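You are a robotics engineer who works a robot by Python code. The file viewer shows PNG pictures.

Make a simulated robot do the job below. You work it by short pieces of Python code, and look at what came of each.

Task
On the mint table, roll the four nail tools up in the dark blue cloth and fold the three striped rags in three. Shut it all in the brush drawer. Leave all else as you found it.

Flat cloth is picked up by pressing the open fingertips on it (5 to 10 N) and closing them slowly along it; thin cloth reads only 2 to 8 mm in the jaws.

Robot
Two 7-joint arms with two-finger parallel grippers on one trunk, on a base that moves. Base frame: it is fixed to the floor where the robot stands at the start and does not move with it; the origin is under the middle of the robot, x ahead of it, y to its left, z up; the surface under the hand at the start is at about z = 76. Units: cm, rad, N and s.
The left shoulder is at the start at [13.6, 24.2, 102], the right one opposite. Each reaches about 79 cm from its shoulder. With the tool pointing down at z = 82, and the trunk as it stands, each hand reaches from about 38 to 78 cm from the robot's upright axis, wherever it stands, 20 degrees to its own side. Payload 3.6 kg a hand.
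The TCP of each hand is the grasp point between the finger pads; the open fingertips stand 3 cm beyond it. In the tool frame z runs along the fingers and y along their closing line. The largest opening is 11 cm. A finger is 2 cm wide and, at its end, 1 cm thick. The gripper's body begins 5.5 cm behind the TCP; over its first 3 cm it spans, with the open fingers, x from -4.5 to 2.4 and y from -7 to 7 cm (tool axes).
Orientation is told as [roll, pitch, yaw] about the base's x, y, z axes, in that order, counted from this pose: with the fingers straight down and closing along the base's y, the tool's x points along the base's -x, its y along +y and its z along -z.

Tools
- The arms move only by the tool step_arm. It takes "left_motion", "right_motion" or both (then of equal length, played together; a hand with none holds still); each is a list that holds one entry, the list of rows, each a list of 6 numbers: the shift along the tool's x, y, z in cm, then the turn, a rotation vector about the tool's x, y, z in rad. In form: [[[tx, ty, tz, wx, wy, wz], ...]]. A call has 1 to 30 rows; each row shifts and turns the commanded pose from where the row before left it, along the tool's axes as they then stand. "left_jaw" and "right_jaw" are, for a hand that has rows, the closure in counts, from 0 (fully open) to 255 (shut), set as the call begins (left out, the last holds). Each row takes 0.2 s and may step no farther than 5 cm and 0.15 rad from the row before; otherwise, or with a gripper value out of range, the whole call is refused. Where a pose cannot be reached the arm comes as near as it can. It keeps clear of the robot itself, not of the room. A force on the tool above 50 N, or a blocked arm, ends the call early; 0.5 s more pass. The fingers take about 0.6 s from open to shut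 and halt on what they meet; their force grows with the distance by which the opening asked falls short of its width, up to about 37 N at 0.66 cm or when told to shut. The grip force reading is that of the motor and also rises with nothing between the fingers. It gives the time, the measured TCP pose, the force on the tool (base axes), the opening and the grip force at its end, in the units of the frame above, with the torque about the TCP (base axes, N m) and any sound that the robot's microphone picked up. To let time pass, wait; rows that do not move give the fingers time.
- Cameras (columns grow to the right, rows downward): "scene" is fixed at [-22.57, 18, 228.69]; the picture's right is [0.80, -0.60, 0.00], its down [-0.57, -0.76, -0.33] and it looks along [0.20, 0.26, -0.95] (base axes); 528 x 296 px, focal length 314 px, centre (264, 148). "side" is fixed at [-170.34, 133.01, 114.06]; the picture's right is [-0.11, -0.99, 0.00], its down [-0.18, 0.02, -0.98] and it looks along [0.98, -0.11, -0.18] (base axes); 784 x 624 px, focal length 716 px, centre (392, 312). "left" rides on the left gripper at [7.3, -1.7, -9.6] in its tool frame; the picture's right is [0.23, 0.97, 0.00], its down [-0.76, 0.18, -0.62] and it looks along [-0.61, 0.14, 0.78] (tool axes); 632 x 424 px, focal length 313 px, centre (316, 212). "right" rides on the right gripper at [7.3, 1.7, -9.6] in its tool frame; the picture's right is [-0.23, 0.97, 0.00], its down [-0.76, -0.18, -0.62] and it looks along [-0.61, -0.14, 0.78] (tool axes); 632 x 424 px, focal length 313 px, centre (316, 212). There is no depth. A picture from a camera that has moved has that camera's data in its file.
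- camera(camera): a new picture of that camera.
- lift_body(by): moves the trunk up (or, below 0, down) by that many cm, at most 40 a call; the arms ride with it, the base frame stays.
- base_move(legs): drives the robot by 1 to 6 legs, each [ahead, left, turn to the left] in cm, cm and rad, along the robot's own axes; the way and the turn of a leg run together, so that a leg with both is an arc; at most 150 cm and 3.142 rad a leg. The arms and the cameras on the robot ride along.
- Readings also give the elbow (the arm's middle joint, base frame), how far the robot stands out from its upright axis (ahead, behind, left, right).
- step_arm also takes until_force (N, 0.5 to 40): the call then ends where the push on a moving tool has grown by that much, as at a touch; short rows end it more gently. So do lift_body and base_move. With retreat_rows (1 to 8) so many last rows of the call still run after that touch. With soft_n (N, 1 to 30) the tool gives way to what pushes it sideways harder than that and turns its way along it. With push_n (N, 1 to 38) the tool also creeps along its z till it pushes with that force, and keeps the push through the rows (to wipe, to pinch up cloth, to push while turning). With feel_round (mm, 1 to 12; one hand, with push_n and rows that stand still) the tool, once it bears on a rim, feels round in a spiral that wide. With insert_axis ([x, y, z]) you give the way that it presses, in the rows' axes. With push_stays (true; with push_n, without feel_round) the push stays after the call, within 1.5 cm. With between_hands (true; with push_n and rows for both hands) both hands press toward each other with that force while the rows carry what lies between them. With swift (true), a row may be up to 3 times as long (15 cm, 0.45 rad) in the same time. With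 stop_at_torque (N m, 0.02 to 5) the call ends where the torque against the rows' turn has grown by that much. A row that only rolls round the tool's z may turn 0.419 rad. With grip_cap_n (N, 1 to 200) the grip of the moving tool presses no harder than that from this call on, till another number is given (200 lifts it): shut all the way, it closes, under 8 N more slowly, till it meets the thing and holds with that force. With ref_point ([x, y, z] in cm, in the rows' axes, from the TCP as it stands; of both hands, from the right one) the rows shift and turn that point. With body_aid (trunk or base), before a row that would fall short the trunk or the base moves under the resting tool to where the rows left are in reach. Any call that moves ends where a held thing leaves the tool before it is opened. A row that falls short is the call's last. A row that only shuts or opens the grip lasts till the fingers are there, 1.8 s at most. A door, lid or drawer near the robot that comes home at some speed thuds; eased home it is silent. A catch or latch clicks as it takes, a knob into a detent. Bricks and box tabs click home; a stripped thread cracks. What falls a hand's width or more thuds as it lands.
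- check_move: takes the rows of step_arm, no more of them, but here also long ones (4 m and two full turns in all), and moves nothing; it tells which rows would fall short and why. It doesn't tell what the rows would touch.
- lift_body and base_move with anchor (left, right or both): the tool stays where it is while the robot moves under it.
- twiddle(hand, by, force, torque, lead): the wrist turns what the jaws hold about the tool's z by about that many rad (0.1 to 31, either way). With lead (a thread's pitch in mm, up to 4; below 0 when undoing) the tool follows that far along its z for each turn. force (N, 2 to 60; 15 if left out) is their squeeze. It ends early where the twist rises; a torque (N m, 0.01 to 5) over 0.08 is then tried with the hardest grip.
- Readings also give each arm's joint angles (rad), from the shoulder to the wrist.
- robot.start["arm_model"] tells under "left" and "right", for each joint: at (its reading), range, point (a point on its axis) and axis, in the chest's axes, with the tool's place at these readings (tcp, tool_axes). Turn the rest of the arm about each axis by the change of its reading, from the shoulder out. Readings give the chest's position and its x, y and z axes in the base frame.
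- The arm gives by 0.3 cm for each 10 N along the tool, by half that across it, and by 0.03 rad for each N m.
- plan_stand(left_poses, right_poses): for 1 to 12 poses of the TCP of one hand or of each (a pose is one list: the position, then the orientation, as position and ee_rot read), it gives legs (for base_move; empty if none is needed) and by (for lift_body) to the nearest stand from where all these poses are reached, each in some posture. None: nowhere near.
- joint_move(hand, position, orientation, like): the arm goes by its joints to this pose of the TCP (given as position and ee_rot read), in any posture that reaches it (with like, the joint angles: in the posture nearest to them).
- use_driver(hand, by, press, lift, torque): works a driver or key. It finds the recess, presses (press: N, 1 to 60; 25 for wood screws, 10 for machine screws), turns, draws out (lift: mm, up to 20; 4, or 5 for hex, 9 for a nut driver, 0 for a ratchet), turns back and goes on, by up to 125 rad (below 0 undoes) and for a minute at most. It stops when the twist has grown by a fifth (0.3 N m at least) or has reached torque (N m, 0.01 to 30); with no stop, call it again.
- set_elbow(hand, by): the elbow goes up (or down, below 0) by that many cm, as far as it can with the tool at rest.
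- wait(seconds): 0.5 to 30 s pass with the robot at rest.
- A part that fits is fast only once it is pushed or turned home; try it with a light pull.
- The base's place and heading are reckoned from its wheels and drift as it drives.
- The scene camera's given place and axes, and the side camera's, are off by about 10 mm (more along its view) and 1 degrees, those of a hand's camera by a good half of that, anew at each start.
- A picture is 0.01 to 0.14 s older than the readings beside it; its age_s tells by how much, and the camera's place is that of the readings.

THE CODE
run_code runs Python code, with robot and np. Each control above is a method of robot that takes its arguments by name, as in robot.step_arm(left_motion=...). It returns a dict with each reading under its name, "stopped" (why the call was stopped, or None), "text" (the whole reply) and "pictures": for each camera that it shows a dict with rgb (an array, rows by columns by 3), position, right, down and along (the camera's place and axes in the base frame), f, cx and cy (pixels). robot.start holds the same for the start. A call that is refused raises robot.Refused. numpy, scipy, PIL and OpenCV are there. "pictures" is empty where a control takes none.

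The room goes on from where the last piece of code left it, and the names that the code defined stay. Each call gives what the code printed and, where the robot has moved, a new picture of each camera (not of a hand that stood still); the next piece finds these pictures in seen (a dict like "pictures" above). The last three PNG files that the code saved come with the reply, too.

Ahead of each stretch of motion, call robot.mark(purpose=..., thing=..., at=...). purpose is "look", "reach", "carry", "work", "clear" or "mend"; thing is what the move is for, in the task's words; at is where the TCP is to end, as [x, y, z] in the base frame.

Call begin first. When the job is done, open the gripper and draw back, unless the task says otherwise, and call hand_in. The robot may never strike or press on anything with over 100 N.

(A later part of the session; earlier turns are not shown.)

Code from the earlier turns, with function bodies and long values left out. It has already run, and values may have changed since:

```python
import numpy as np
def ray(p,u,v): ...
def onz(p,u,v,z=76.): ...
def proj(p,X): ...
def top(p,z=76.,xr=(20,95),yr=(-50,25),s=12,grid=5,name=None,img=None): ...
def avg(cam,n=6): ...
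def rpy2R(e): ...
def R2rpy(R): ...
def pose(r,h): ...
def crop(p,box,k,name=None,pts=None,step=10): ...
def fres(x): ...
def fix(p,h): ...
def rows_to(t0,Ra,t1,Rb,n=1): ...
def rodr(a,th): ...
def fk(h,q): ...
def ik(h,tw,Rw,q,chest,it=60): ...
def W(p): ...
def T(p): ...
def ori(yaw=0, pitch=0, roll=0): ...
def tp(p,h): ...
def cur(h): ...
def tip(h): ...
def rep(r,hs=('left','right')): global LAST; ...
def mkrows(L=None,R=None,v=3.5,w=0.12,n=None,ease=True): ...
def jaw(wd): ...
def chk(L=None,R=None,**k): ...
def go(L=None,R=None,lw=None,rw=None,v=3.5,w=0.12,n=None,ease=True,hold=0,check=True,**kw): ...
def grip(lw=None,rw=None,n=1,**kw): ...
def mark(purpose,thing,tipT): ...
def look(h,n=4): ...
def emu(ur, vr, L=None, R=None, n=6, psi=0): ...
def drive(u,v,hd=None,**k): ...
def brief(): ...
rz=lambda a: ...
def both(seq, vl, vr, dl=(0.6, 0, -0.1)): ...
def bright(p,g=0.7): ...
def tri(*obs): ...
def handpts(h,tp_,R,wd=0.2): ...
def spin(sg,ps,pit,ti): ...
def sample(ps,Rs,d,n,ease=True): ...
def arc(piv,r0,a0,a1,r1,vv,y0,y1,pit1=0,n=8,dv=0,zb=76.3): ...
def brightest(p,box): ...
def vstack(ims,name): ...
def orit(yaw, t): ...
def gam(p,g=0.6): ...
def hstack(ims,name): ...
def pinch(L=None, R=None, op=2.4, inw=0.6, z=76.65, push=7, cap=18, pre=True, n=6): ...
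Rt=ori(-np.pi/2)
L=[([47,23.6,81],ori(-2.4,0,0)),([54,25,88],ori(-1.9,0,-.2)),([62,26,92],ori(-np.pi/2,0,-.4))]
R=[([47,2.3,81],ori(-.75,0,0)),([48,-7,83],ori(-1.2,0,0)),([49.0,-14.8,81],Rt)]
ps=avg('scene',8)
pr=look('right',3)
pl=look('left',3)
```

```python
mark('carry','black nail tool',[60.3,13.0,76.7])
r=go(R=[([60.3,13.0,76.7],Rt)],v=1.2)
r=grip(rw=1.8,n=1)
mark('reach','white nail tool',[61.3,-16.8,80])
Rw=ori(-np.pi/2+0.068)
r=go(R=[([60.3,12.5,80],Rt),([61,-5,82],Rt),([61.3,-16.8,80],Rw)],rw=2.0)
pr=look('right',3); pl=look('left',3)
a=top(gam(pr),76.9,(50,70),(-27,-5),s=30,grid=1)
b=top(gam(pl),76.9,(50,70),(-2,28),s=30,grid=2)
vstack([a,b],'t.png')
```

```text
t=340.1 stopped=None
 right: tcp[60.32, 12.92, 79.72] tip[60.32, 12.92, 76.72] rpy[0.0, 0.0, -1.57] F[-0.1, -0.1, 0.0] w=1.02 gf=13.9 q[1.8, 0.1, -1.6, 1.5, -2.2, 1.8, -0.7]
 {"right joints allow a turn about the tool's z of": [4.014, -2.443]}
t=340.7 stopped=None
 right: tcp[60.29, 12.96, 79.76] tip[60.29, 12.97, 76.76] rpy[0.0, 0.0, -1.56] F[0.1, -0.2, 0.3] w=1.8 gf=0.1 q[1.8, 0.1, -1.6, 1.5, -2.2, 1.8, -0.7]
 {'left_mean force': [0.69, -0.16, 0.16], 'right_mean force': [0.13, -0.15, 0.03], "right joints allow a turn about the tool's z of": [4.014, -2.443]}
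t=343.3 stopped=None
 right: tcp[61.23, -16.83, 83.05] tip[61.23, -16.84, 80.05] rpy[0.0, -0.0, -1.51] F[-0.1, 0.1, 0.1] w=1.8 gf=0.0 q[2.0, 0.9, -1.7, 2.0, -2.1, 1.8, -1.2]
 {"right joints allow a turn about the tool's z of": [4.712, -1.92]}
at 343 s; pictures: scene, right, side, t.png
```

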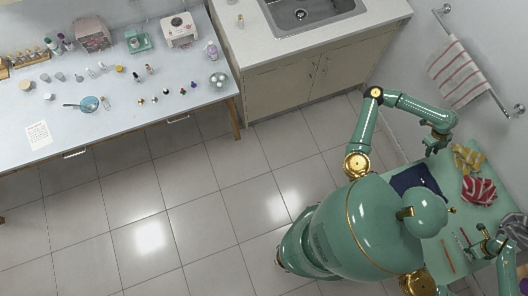

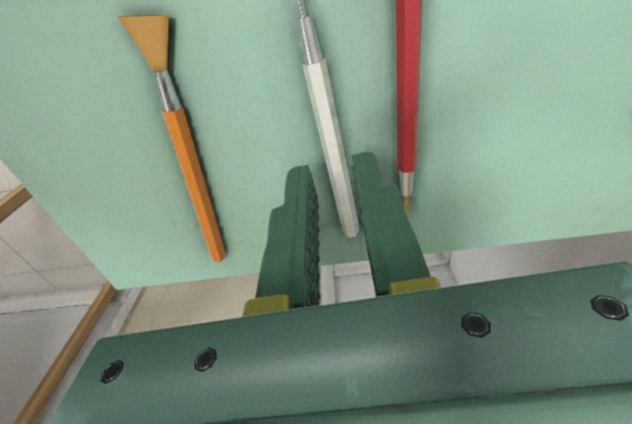

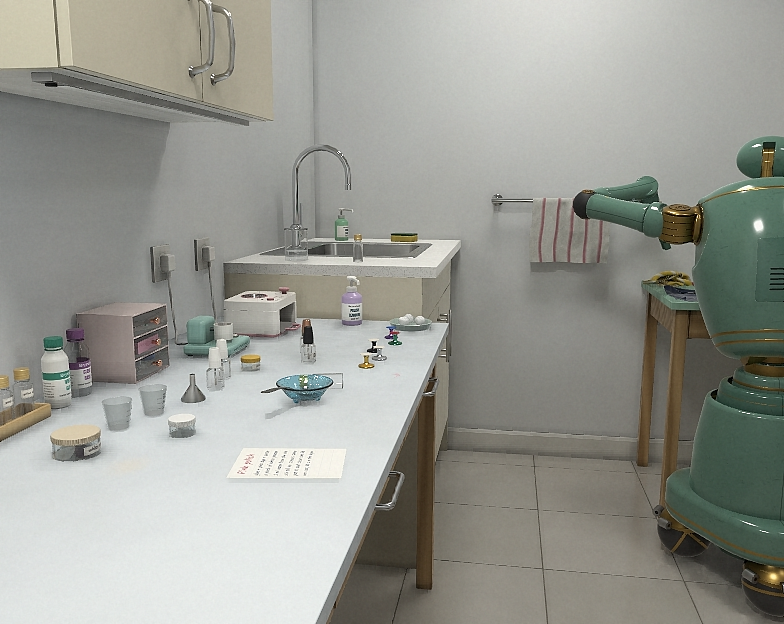

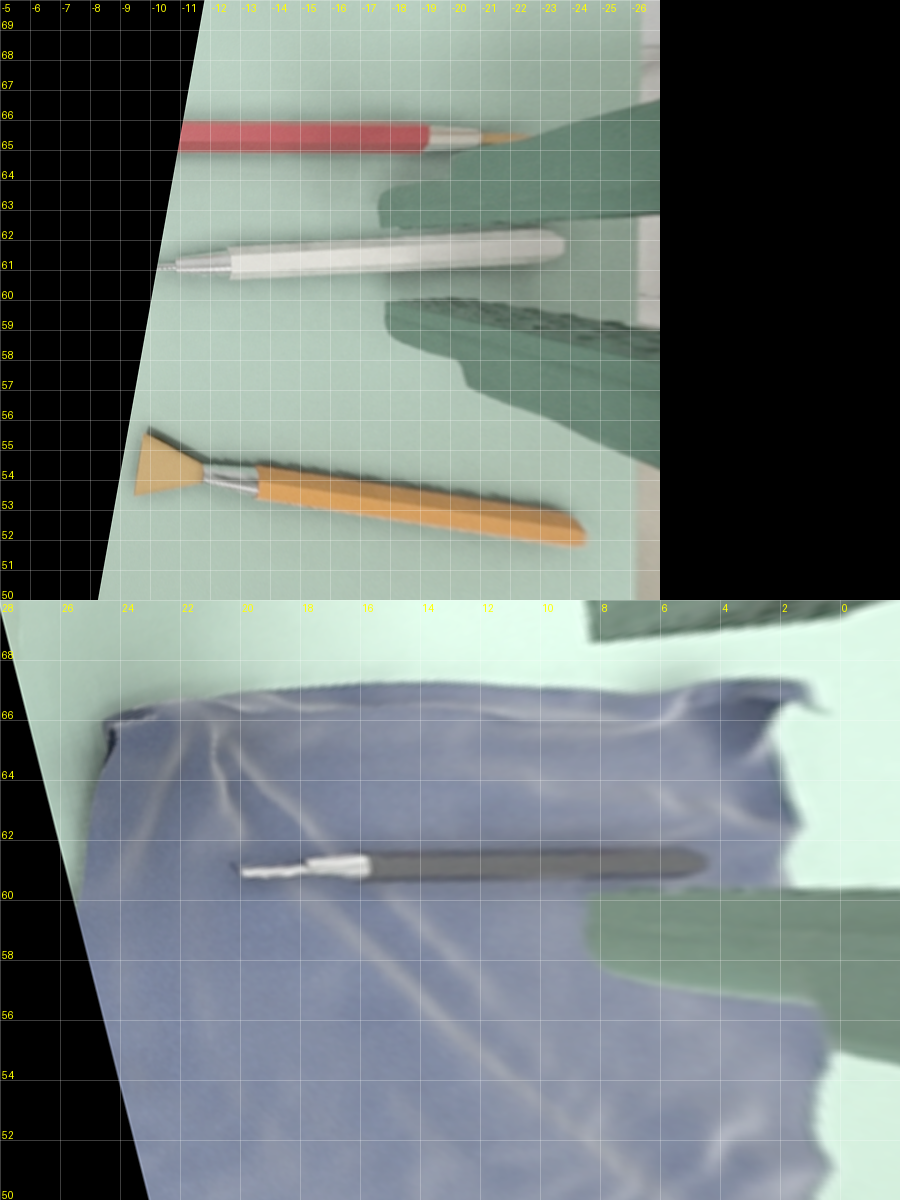

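```python
Rw=ori(-np.pi/2+0.052)
mark('reach','white nail tool',[61.45,-16.6,76.35])
r=go(R=[([61.45,-16.6,76.35],Rw)],v=2)
r=grip(rw=0,grip_cap_n=13)
mark('carry','white nail tool',[58.0,13.0,76.7])
r=go(R=[([61,-14.5,80.5],Rw),([58.5,5,81.5],Rt),([58.0,13.0,78.6],Rt)],v=3)
pr=look('right',3)
top(gam(pr),76.9,(52,68),(0,22),s=40,grid=1,name='t.png')
```

```text
t=344.2 stopped=None
 right: tcp[61.46, -16.57, 79.31] tip[61.46, -16.57, 76.31] rpy[0.0, 0.0, -1.51] F[0.1, 0.1, 0.2] w=1.8 gf=0.1 q[1.9, 0.9, -1.7, 2.0, -2.2, 1.8, -1.1]
 {"right joints allow a turn about the tool's z of": [4.538, -1.92]}
t=345.4 stopped=None
 right: tcp[61.41, -16.55, 79.39] tip[61.4, -16.55, 76.39] rpy[-0.0, 0.0, -1.51] F[0.0, 0.7, 2.0] w=0.99 gf=19.5 q[1.9, 0.9, -1.7, 2.0, -2.2, 1.8, -1.1]
 {'left_mean force': [0.93, -0.15, 0.15], 'right_mean force': [0.17, 0.09, 0.89], "right joints allow a turn about the tool's z of": [4.538, -1.92]}
t=348.3 stopped=None
 right: tcp[58.12, 13.07, 81.6] tip[58.12, 13.07, 78.6] rpy[0.0, 0.0, -1.58] F[-0.2, 0.1, 0.3] w=0.99 gf=19.1 q[1.9, 0.1, -1.6, 1.6, -2.2, 1.9, -0.6]
 {"right joints allow a turn about the tool's z of": [4.014, -2.443]}
at 348 s; pictures: scene, right, side, t.png
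```

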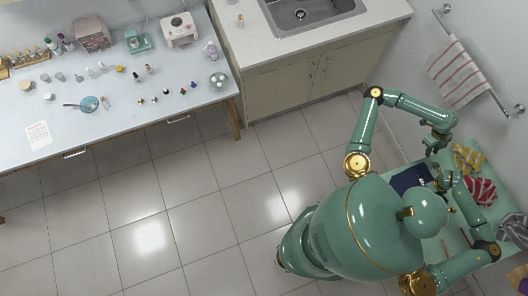

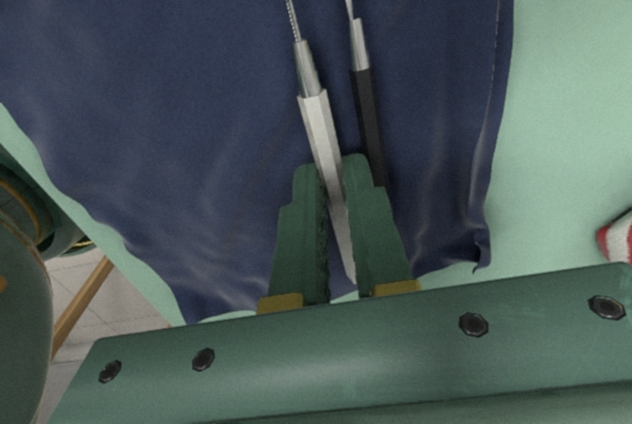

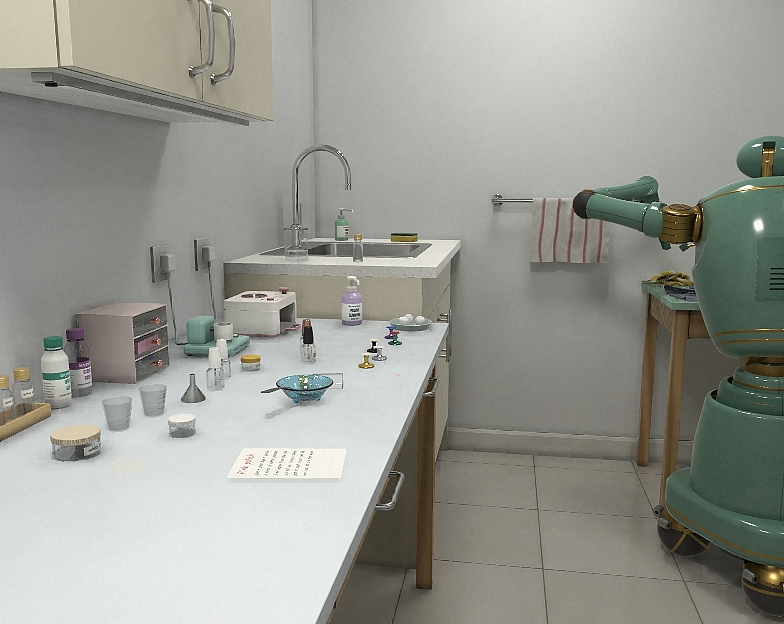

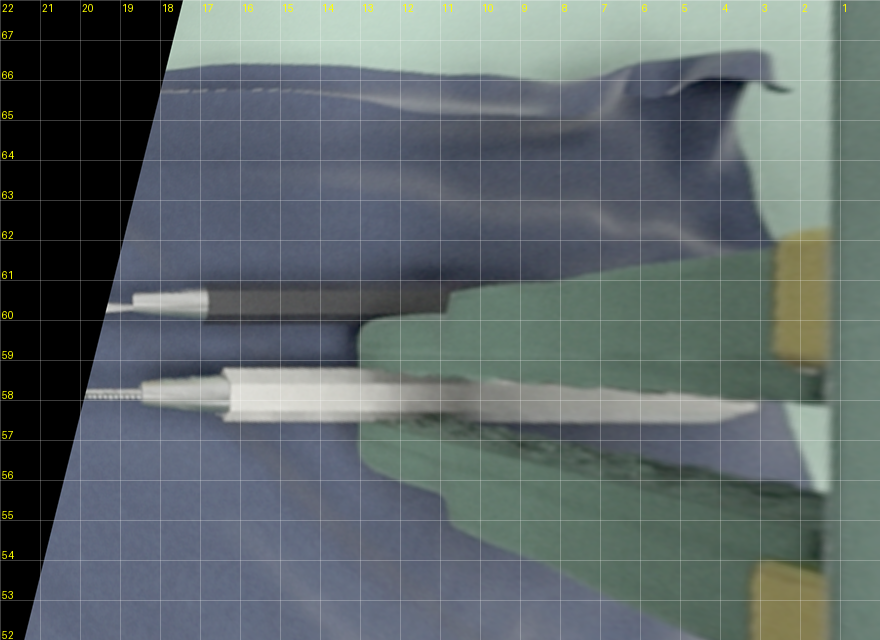

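```python
r=go(R=[([58.1,13.05,76.75],Rt)],v=1.2)
r=grip(rw=1.55,n=1)
mark('reach','red nail tool',[65.45,-15,79])
r=go(R=[([58.05,12.7,80],Rt),([63,-4,82],Rt),([65.45,-15,79],Rt)],rw=1.9)
pr=look('right',3); pl=look('left',3)
a=top(gam(pr),76.9,(50,70),(-27,-5),s=30,grid=1)
b=top(gam(pl),76.9,(50,70),(-2,28),s=30,grid=2)
vstack([a,b],'t.png')
```

```text
t=349.0 stopped=None
 right: tcp[58.13, 13.03, 79.74] tip[58.14, 13.04, 76.74] rpy[0.0, 0.0, -1.58] F[-0.1, 0.1, 0.1] w=0.99 gf=19.2 q[1.8, 0.1, -1.6, 1.6, -2.2, 1.8, -0.6]
 {"right joints allow a turn about the tool's z of": [4.014, -2.443]}
t=349.6 stopped=None
 right: tcp[58.13, 12.95, 79.77] tip[58.13, 12.97, 76.77] rpy[0.0, 0.0, -1.57] F[-0.1, 0.1, 0.1] w=1.61 gf=0.1 q[1.8, 0.1, -1.6, 1.6, -2.2, 1.8, -0.6]
 {'left_mean force': [1.06, -0.13, 0.25], 'right_mean force': [-0.09, -0.04, -0.05], "right joints allow a turn about the tool's z of": [4.014, -2.443]}
t=352.4 stopped=None
 right: tcp[65.43, -15.01, 82.17] tip[65.43, -15.02, 79.17] rpy[0.0, -0.0, -1.57] F[0.2, 0.1, 0.0] w=1.89 gf=0.1 q[2.0, 0.8, -1.7, 1.8, -2.1, 1.8, -1.2]
 {"right joints allow a turn about the tool's z of": [4.538, -1.92]}
at 352 s; pictures: scene, right, side, t.png
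```

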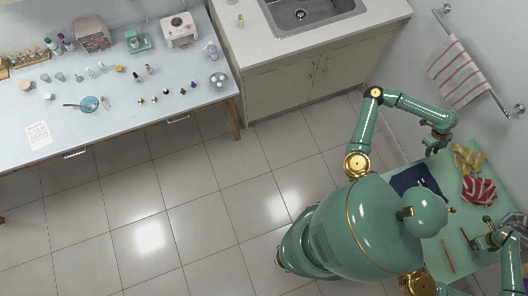

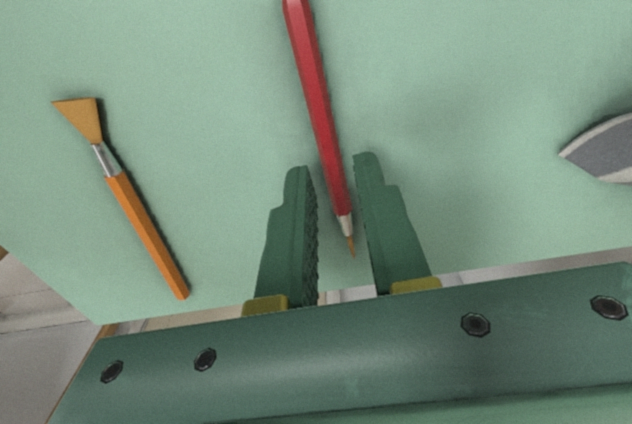

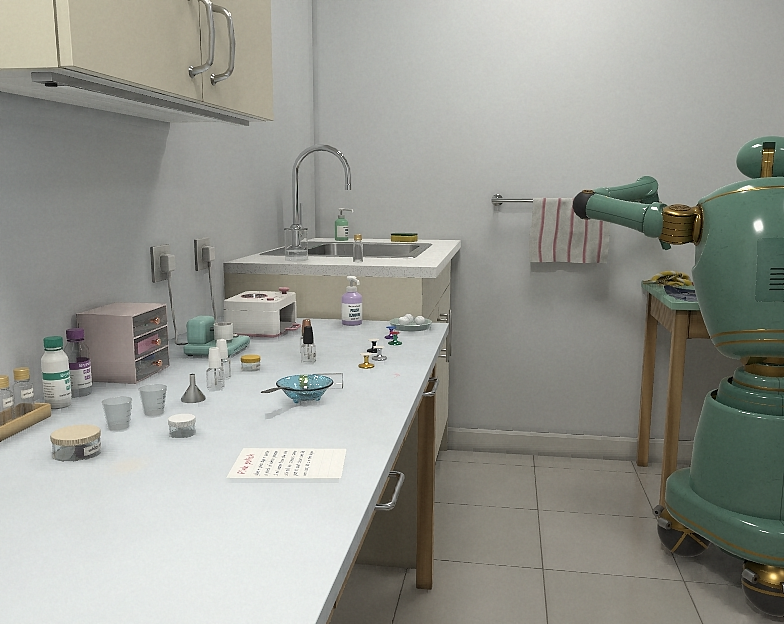

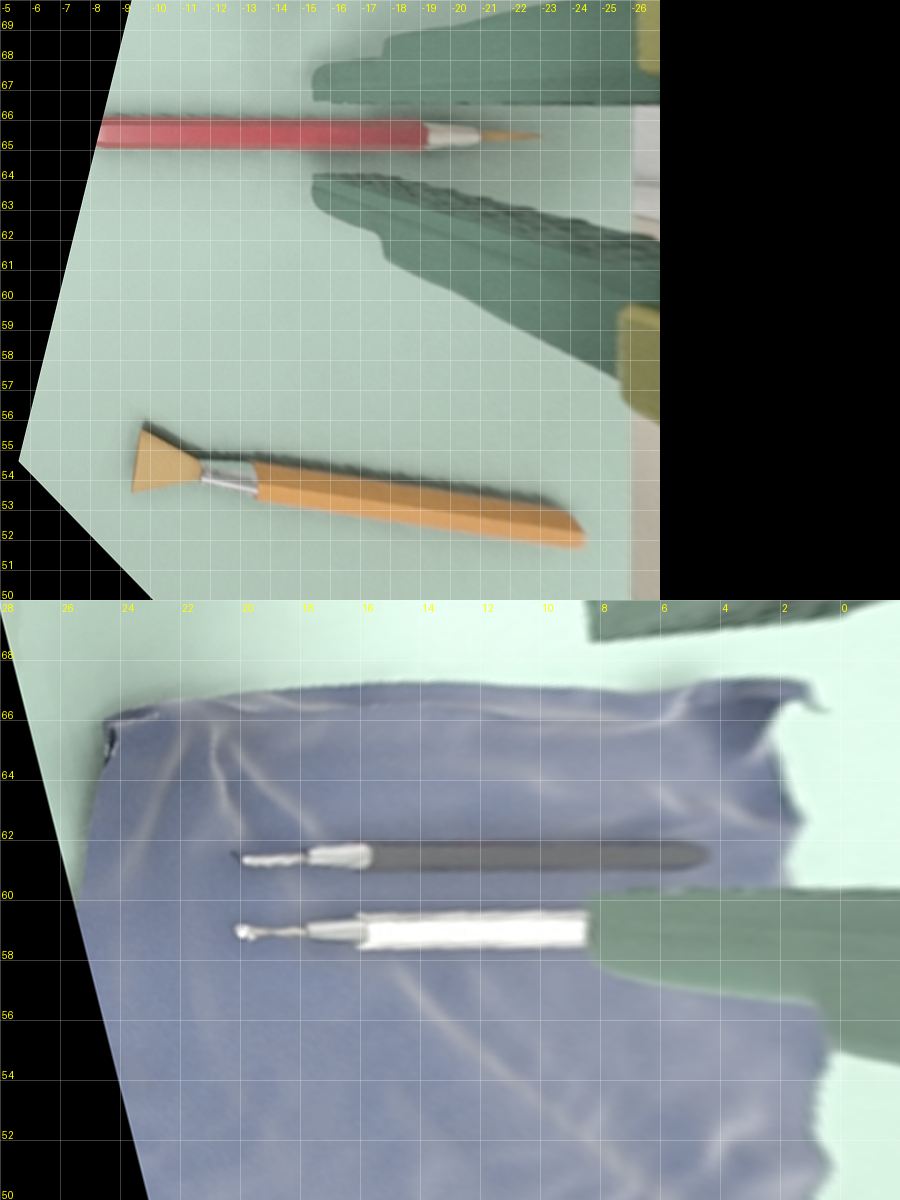

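```python
mark('reach','red nail tool',[65.55,-15,76.42])
r=go(R=[([65.55,-15,76.42],Rt)],v=2)
r=grip(rw=0,grip_cap_n=13)
mark('carry','red nail tool',[59.4,14.1,77.65])
r=go(R=[([65,-13,80.5],Rt),([60.5,6,81.8],Rt),([59.4,14.1,79],Rt)],v=3)
pr=look('right',3)
top(gam(pr),76.9,(52,68),(0,22),s=40,grid=1,name='t.png')
```

```text
t=353.1 stopped=None
 right: tcp[65.55, -14.97, 79.42] tip[65.54, -14.97, 76.42] rpy[-0.0, -0.0, -1.57] F[-0.1, -0.0, 0.1] w=1.89 gf=0.1 q[1.9, 0.8, -1.7, 1.8, -2.1, 1.8, -1.1]
 {"right joints allow a turn about the tool's z of": [4.538, -1.92]}
t=354.2 stopped=None
 right: tcp[65.48, -14.97, 79.42] tip[65.5, -14.97, 76.42] rpy[0.0, -0.0, -1.57] F[0.2, -0.1, 1.7] w=0.99 gf=15.6 q[1.9, 0.8, -1.7, 1.8, -2.1, 1.8, -1.1]
 {'left_mean force': [0.69, -0.24, -0.08], 'right_mean force': [0.13, -0.06, 0.41], "right joints allow a turn about the tool's z of": [4.538, -1.92]}
t=357.1 stopped=None
 right: tcp[59.36, 14.05, 81.94] tip[59.35, 14.04, 78.94] rpy[-0.0, -0.0, -1.57] F[-0.1, -0.0, 0.0] w=0.99 gf=16.2 q[1.9, 0.0, -1.6, 1.5, -2.2, 1.9, -0.7]
 {"right joints allow a turn about the tool's z of": [4.014, -2.443]}
at 357 s; pictures: scene, right, side, t.png
```

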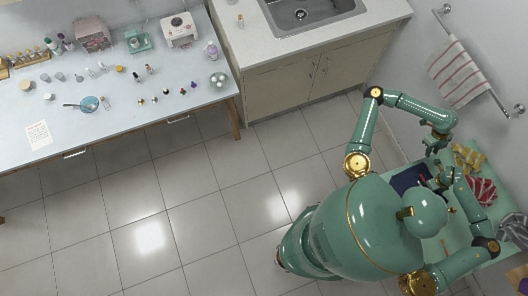

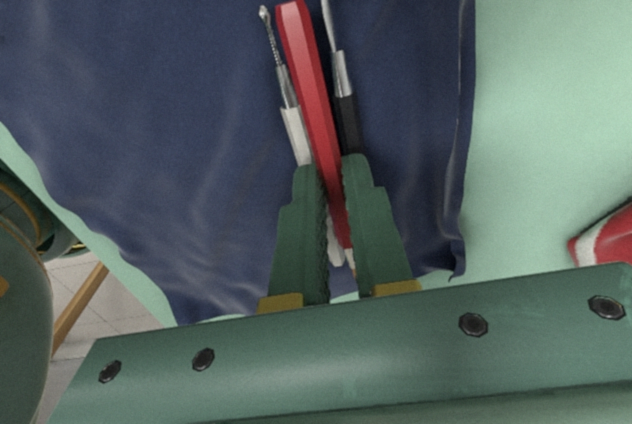

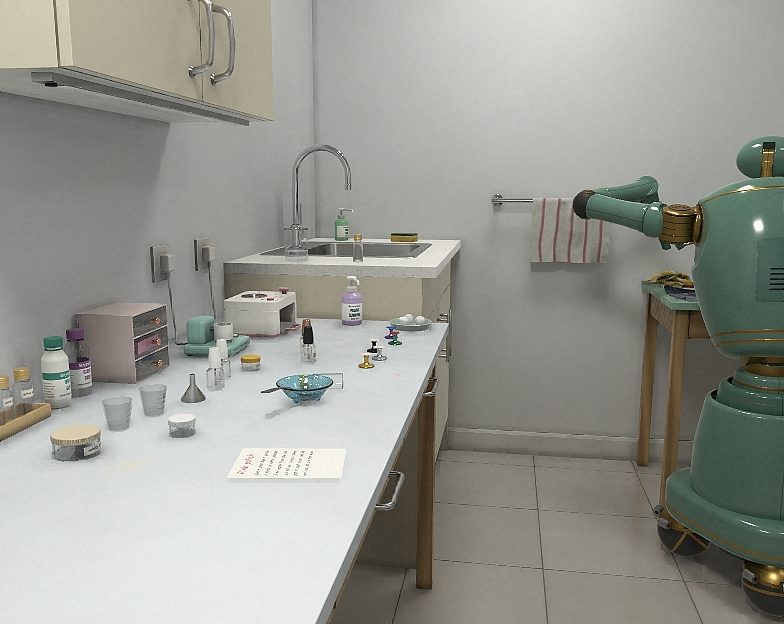

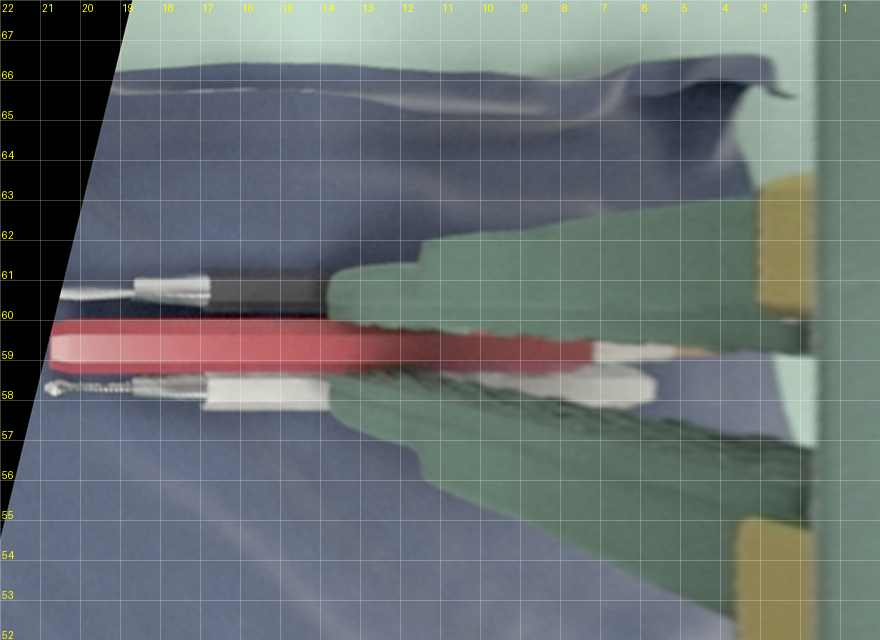

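```python
r=go(R=[([59.52,14.1,77.62],Rt)],v=1.0)
r=grip(rw=1.7,n=1)
mark('reach','orange nail tool',[53.3,-17.3,79])
Ro=ori(-np.pi/2-0.145)
r=go(R=[([59.4,13.6,80.5],Rt),([55,-6,82],Ro),([53.25,-17.3,79],Ro)],rw=2.1)
pr=look('right',3); pl=look('left',3)
a=top(gam(pr),76.9,(46,60),(-27,-5),s=30,grid=1)
b=top(gam(pl),76.9,(50,70),(-2,28),s=30,grid=2)
vstack([a,b],'t.png')
```

```text
t=357.8 stopped=None
 right: tcp[59.54, 14.12, 80.67] tip[59.53, 14.14, 77.67] rpy[-0.0, 0.01, -1.56] F[0.3, 0.2, -0.2] w=0.99 gf=16.2 q[1.9, 0.0, -1.6, 1.5, -2.2, 1.8, -0.7]
 {"right joints allow a turn about the tool's z of": [4.014, -2.443]}
t=358.4 stopped=None
 right: tcp[59.52, 14.1, 80.62] tip[59.5, 14.11, 77.62] rpy[-0.0, 0.01, -1.56] F[-0.1, 0.2, -0.1] w=1.71 gf=0.0 q[1.9, 0.0, -1.6, 1.5, -2.2, 1.8, -0.7]
 {'left_mean force': [0.34, -0.04, 0.06], 'right_mean force': [0.04, 0.16, 0.15], "right joints allow a turn about the tool's z of": [4.014, -2.443]}
t=361.0 stopped=None
 right: tcp[53.13, -17.22, 82.05] tip[53.14, -17.23, 79.05] rpy[0.0, -0.0, -1.72] F[0.2, 0.1, 0.3] w=2.11 gf=0.0 q[1.9, 1.1, -1.6, 2.3, -2.2, 1.9, -0.8]
 {"right joints allow a turn about the tool's z of": [4.363, -2.269]}
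at 361 s; pictures: scene, right, side, t.png
```

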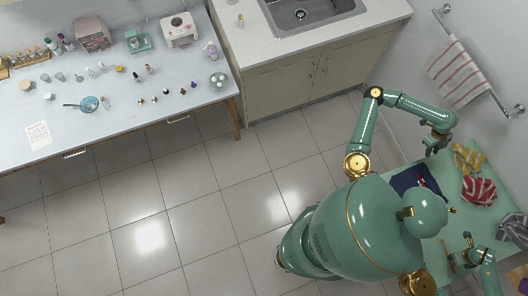

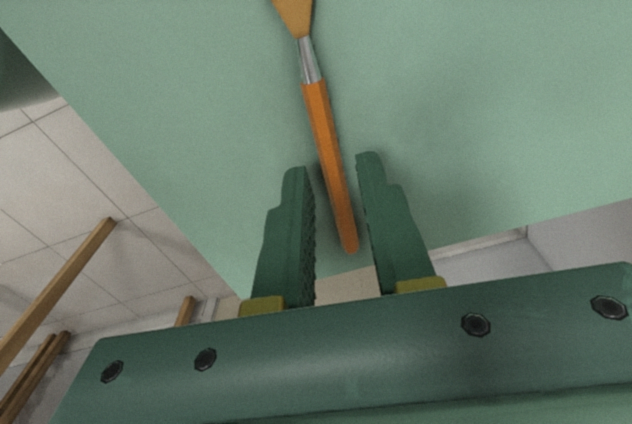

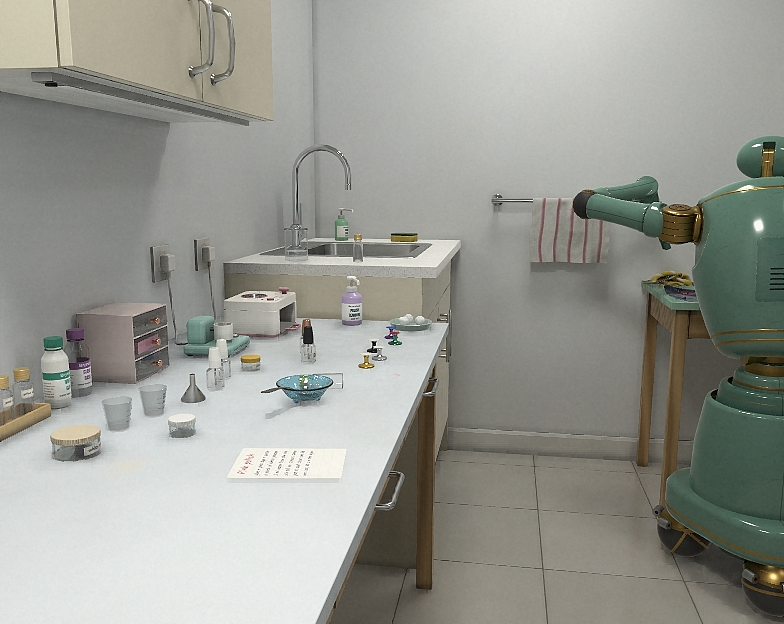

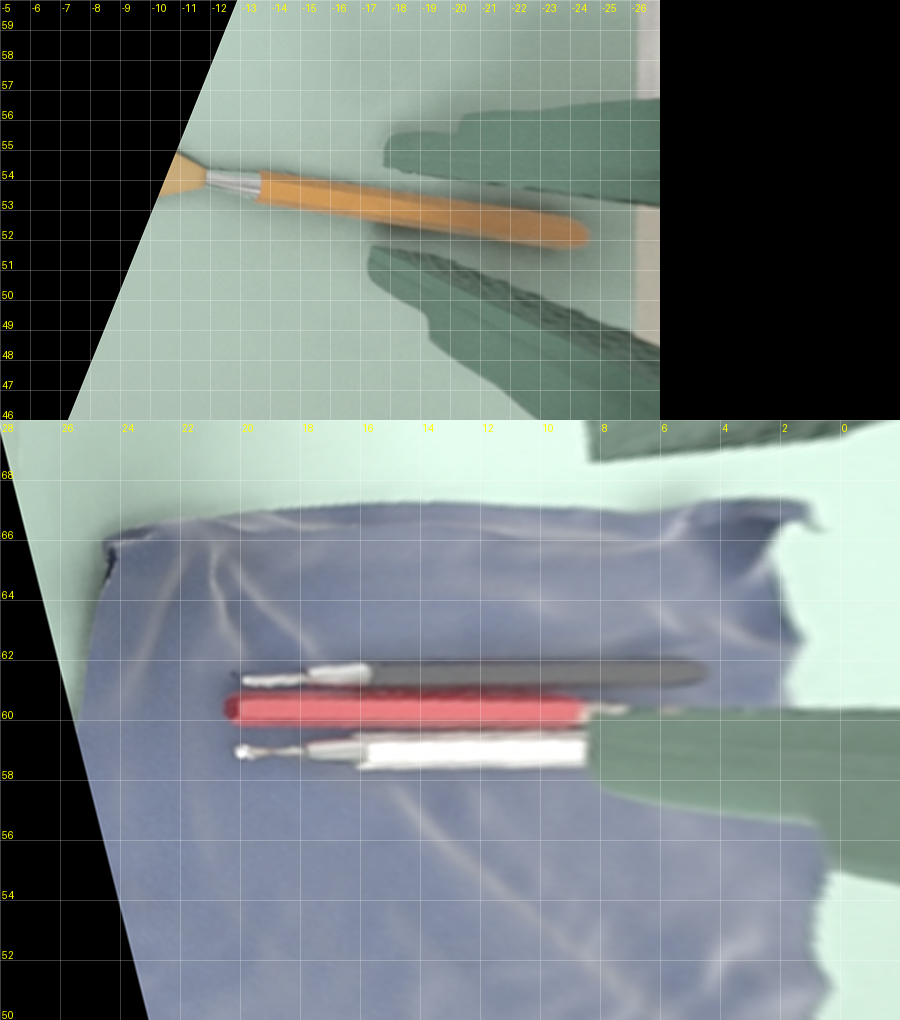

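```python
mark('reach','orange nail tool',[53.2,-17.3,76.35])
r=go(R=[([53.2,-17.3,76.35],Ro)],v=2)
r=grip(rw=0,grip_cap_n=13)
mark('carry','orange nail tool',[59.55,13.15,77.75])
r=go(R=[([54,-15,80.5],Ro),([58.5,5,82.3],Rt),([59.55,13.15,79.3],Rt)],v=3)
pr=look('right',3)
top(gam(pr),77.4,(52,68),(0,22),s=40,grid=1,name='t.png')
```

```text
t=361.8 stopped=None
 right: tcp[53.27, -17.31, 79.38] tip[53.28, -17.32, 76.38] rpy[0.0, -0.0, -1.72] F[0.5, 0.0, -0.2] w=2.11 gf=0.0 q[1.8, 1.1, -1.6, 2.3, -2.3, 1.8, -0.8]
 {"right joints allow a turn about the tool's z of": [4.189, -2.269]}
t=363.4 stopped=None
 right: tcp[53.24, -17.29, 79.4] tip[53.24, -17.29, 76.4] rpy[0.0, -0.0, -1.72] F[0.2, -0.3, 1.6] w=0.99 gf=19.4 q[1.8, 1.1, -1.6, 2.3, -2.2, 1.8, -0.8]
 {'left_mean force': [0.85, -0.22, 0.09], 'right_mean force': [0.08, 0.17, 0.49], "right joints allow a turn about the tool's z of": [4.189, -2.269]}
t=366.4 stopped=None
 right: tcp[59.61, 13.17, 82.27] tip[59.6, 13.18, 79.27] rpy[-0.0, 0.0, -1.58] F[-0.1, 0.2, 0.0] w=0.99 gf=19.1 q[1.9, 0.1, -1.6, 1.6, -2.2, 1.9, -0.7]
 {"right joints allow a turn about the tool's z of": [4.014, -2.443]}
at 366 s; pictures: scene, right, side, t.png
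```

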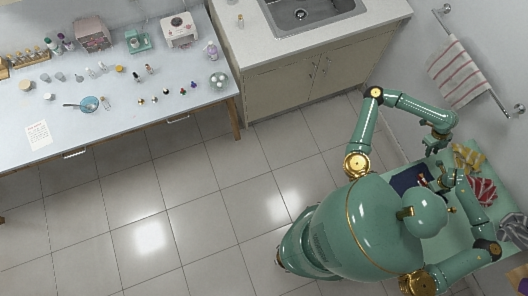

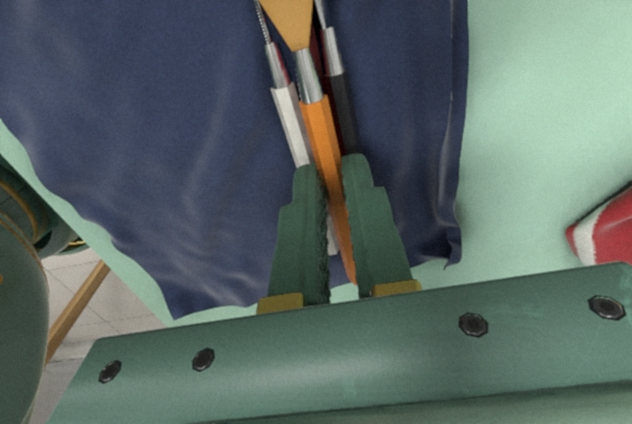

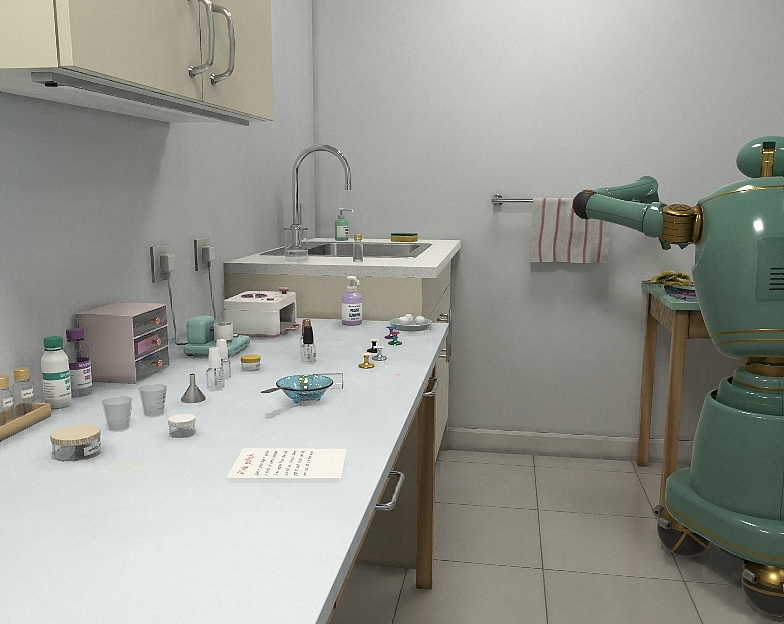

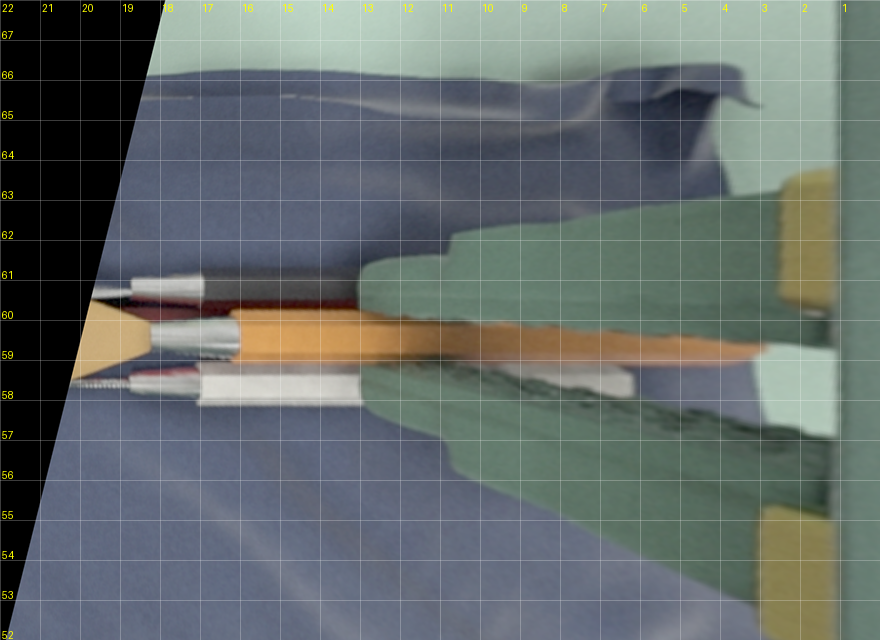

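```python
r=go(R=[([59.62,13.15,77.8],Rt)],v=1.0)
r=grip(rw=1.8,n=1)
mark('reach','dark blue cloth',[64.8,4.2,80.5])
RL=ori(-0.785,0,0); RR=ori(-2.356,0,0)
L=[([62.5,25,88],ori(-1.4,0,-.3)),([64.3,23,83],ori(-.95,0,-.1)),([64.6,22.6,80.5],RL)]
R=[([59.6,12.8,81],Rt),([63,7,82],ori(-2.05)),([64.8,4.2,80.5],RR)]
r=go(L,R,lw=2.4,rw=2.4,w=0.14)
pr=look('right',5); pl=look('left',5)
a=top(gam(pl,.5),76.5,(55,70),(16,28),s=44,grid=1); b=top(gam(pr,.5),76.5,(55,70),(-1,11),s=44,grid=1)
hstack([a,b],'t.png')
hstack([crop(gam(pl,.5),(250,70,390,210),4),crop(gam(pr,.5),(250,70,390,210),4)],'a.png')
```

```text
t=367.3 stopped=None
 right: tcp[59.64, 13.08, 80.87] tip[59.66, 13.09, 77.87] rpy[0.01, 0.0, -1.57] F[0.1, 0.2, 0.0] w=0.99 gf=19.4 q[1.9, 0.1, -1.6, 1.6, -2.2, 1.9, -0.7]
 {"right joints allow a turn about the tool's z of": [4.014, -2.443]}
t=367.8 stopped=None
 right: tcp[59.59, 13.1, 80.8] tip[59.6, 13.11, 77.8] rpy[0.0, 0.0, -1.57] F[0.1, 0.2, 0.2] w=1.8 gf=0.1 q[1.9, 0.1, -1.6, 1.6, -2.2, 1.9, -0.7]
 {'left_mean force': [1.03, -0.21, 0.16], 'right_mean force': [0.19, 0.12, 0.1], "right joints allow a turn about the tool's z of": [4.014, -2.443]}
t=370.1 stopped=None
 left: tcp[64.62, 22.67, 83.54] tip[64.63, 22.67, 80.54] rpy[0.0, 0.0, -0.79] F[-0.2, 0.6, 0.3] w=2.48 gf=0.0 q[2.2, 0.6, -1.9, 1.8, 2.2, -1.6, 0.8]
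 right: tcp[64.91, 4.27, 83.56] tip[64.9, 4.27, 80.56] rpy[-0.0, -0.0, -2.36] F[0.3, 0.2, 0.0] w=2.39 gf=0.0 q[1.9, 0.3, -1.5, 1.6, -2.3, 2.0, -0.2]
 {"left joints allow a turn about the tool's z of": [4.538, -2.618], "right joints allow a turn about the tool's z of": [3.491, -2.967]}
at 370 s; pictures: scene, right, left, side, t.png, a.png
```

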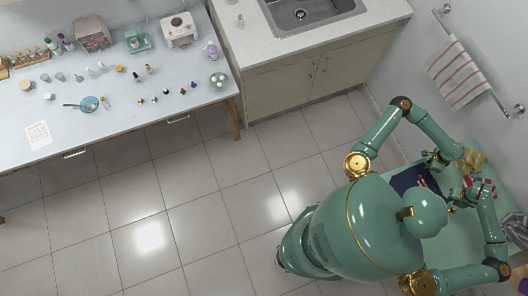

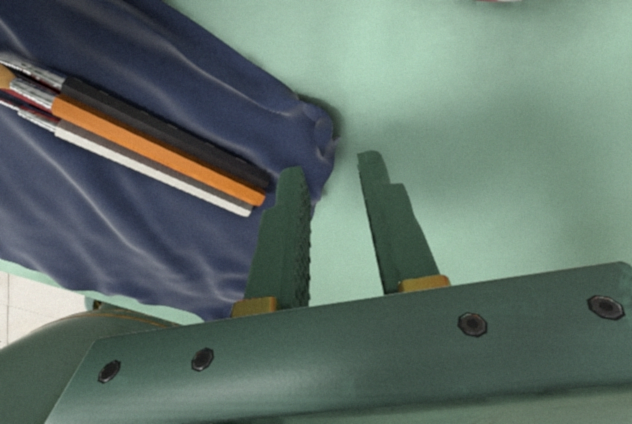

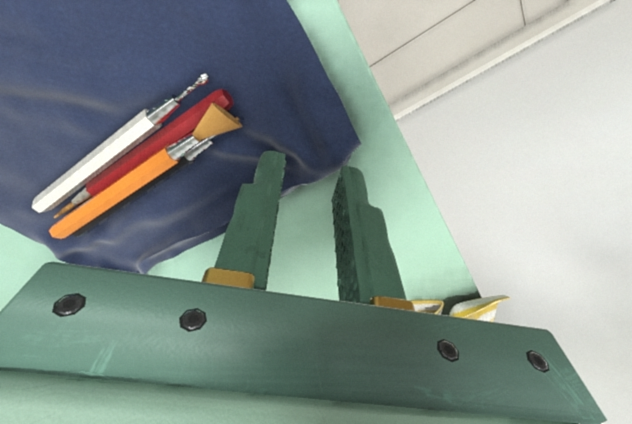

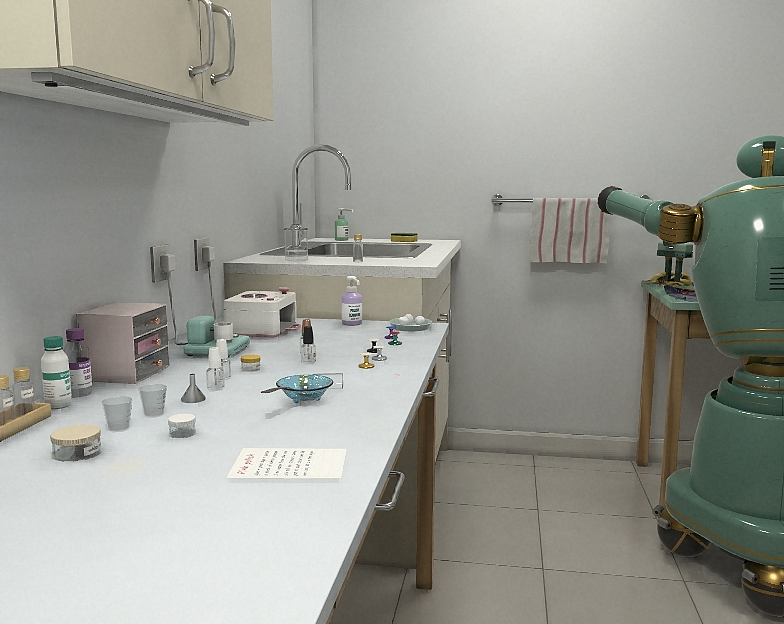

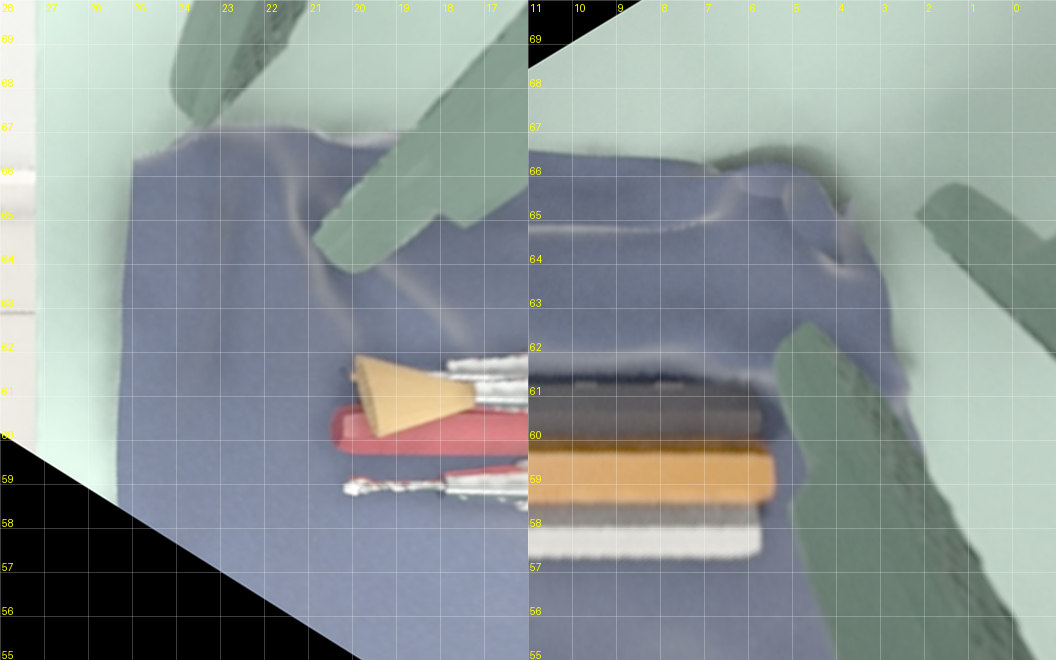

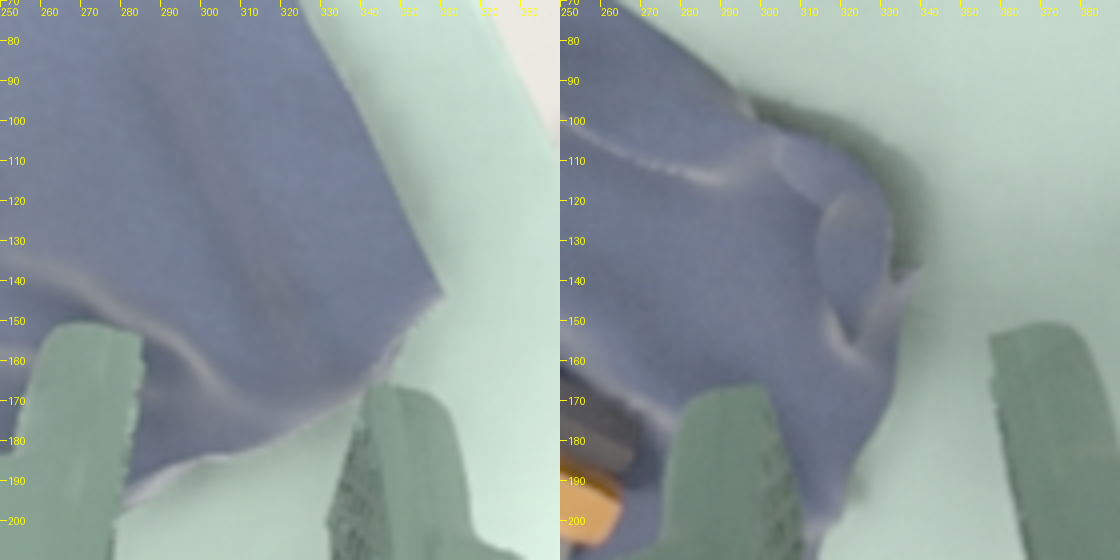

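```python
mark('work','dark blue cloth',[64.4,4.6,76.4])
r=pinch(((65.0,23.3),RL,(-1,-1)),((64.5,4.5),RR,(-1,1)),op=2.4,inw=0.3)
pr=look('right',3); pl=look('left',3)
hstack([crop(gam(pl,.5),(180,40,400,220),3),crop(gam(pr,.5),(180,40,400,220),3)],'a.png')
```

```text
t=371.3 stopped=None
 left: tcp[64.96, 23.23, 79.66] tip[64.95, 23.24, 76.66] rpy[0.0, 0.01, -0.78] F[0.5, -0.1, 0.4] w=2.39 gf=0.1 q[2.1, 0.6, -1.9, 1.8, 2.1, -1.5, 0.8]
 right: tcp[64.47, 4.46, 79.64] tip[64.48, 4.45, 76.64] rpy[0.01, 0.0, -2.35] F[0.1, 0.0, 0.0] w=2.39 gf=0.1 q[1.8, 0.3, -1.5, 1.6, -2.3, 1.9, -0.1]
 {"left joints allow a turn about the tool's z of": [4.363, -2.618], "right joints allow a turn about the tool's z of": [3.316, -2.967]}
t=372.1 stopped=None
 left: tcp[64.95, 23.27, 79.41] tip[64.95, 23.28, 76.41] rpy[0.01, 0.0, -0.78] F[-0.7, 0.6, 8.0] w=2.39 gf=0.1 q[2.1, 0.6, -1.9, 1.8, 2.1, -1.5, 0.8]
 right: tcp[64.42, 4.47, 79.43] tip[64.44, 4.47, 76.43] rpy[0.0, 0.0, -2.35] F[0.1, -0.8, 8.0] w=2.39 gf=0.0 q[1.8, 0.3, -1.5, 1.6, -2.3, 1.9, -0.1]
 {'left_mean force': [0.09, 0.3, 3.41], 'right_mean force': [-0.04, -0.36, 3.15], "left joints allow a turn about the tool's z of": [4.363, -2.618], "right joints allow a turn about the tool's z of": [3.316, -2.967]}
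t=375.6 stopped=None
 left: tcp[64.82, 23.08, 79.43] tip[64.85, 23.09, 76.43] rpy[0.01, -0.0, -0.78] F[1.6, 1.9, 8.2] w=0.0 gf=10.3 q[2.1, 0.6, -1.9, 1.8, 2.1, -1.5, 0.8]
 right: tcp[64.24, 4.62, 79.41] tip[64.26, 4.63, 76.41] rpy[0.0, 0.01, -2.35] F[0.7, -1.3, 6.7] w=0.19 gf=19.2 q[1.8, 0.3, -1.5, 1.6, -2.3, 1.9, -0.1]
 {'left_mean force': [1.48, 0.79, 6.78], 'right_mean force': [0.51, -1.28, 6.84], "left joints allow a turn about the tool's z of": [4.363, -2.618], "right joints allow a turn about the tool's z of": [3.316, -2.967]}
at 376 s; pictures: scene, right, left, side, a.png
```

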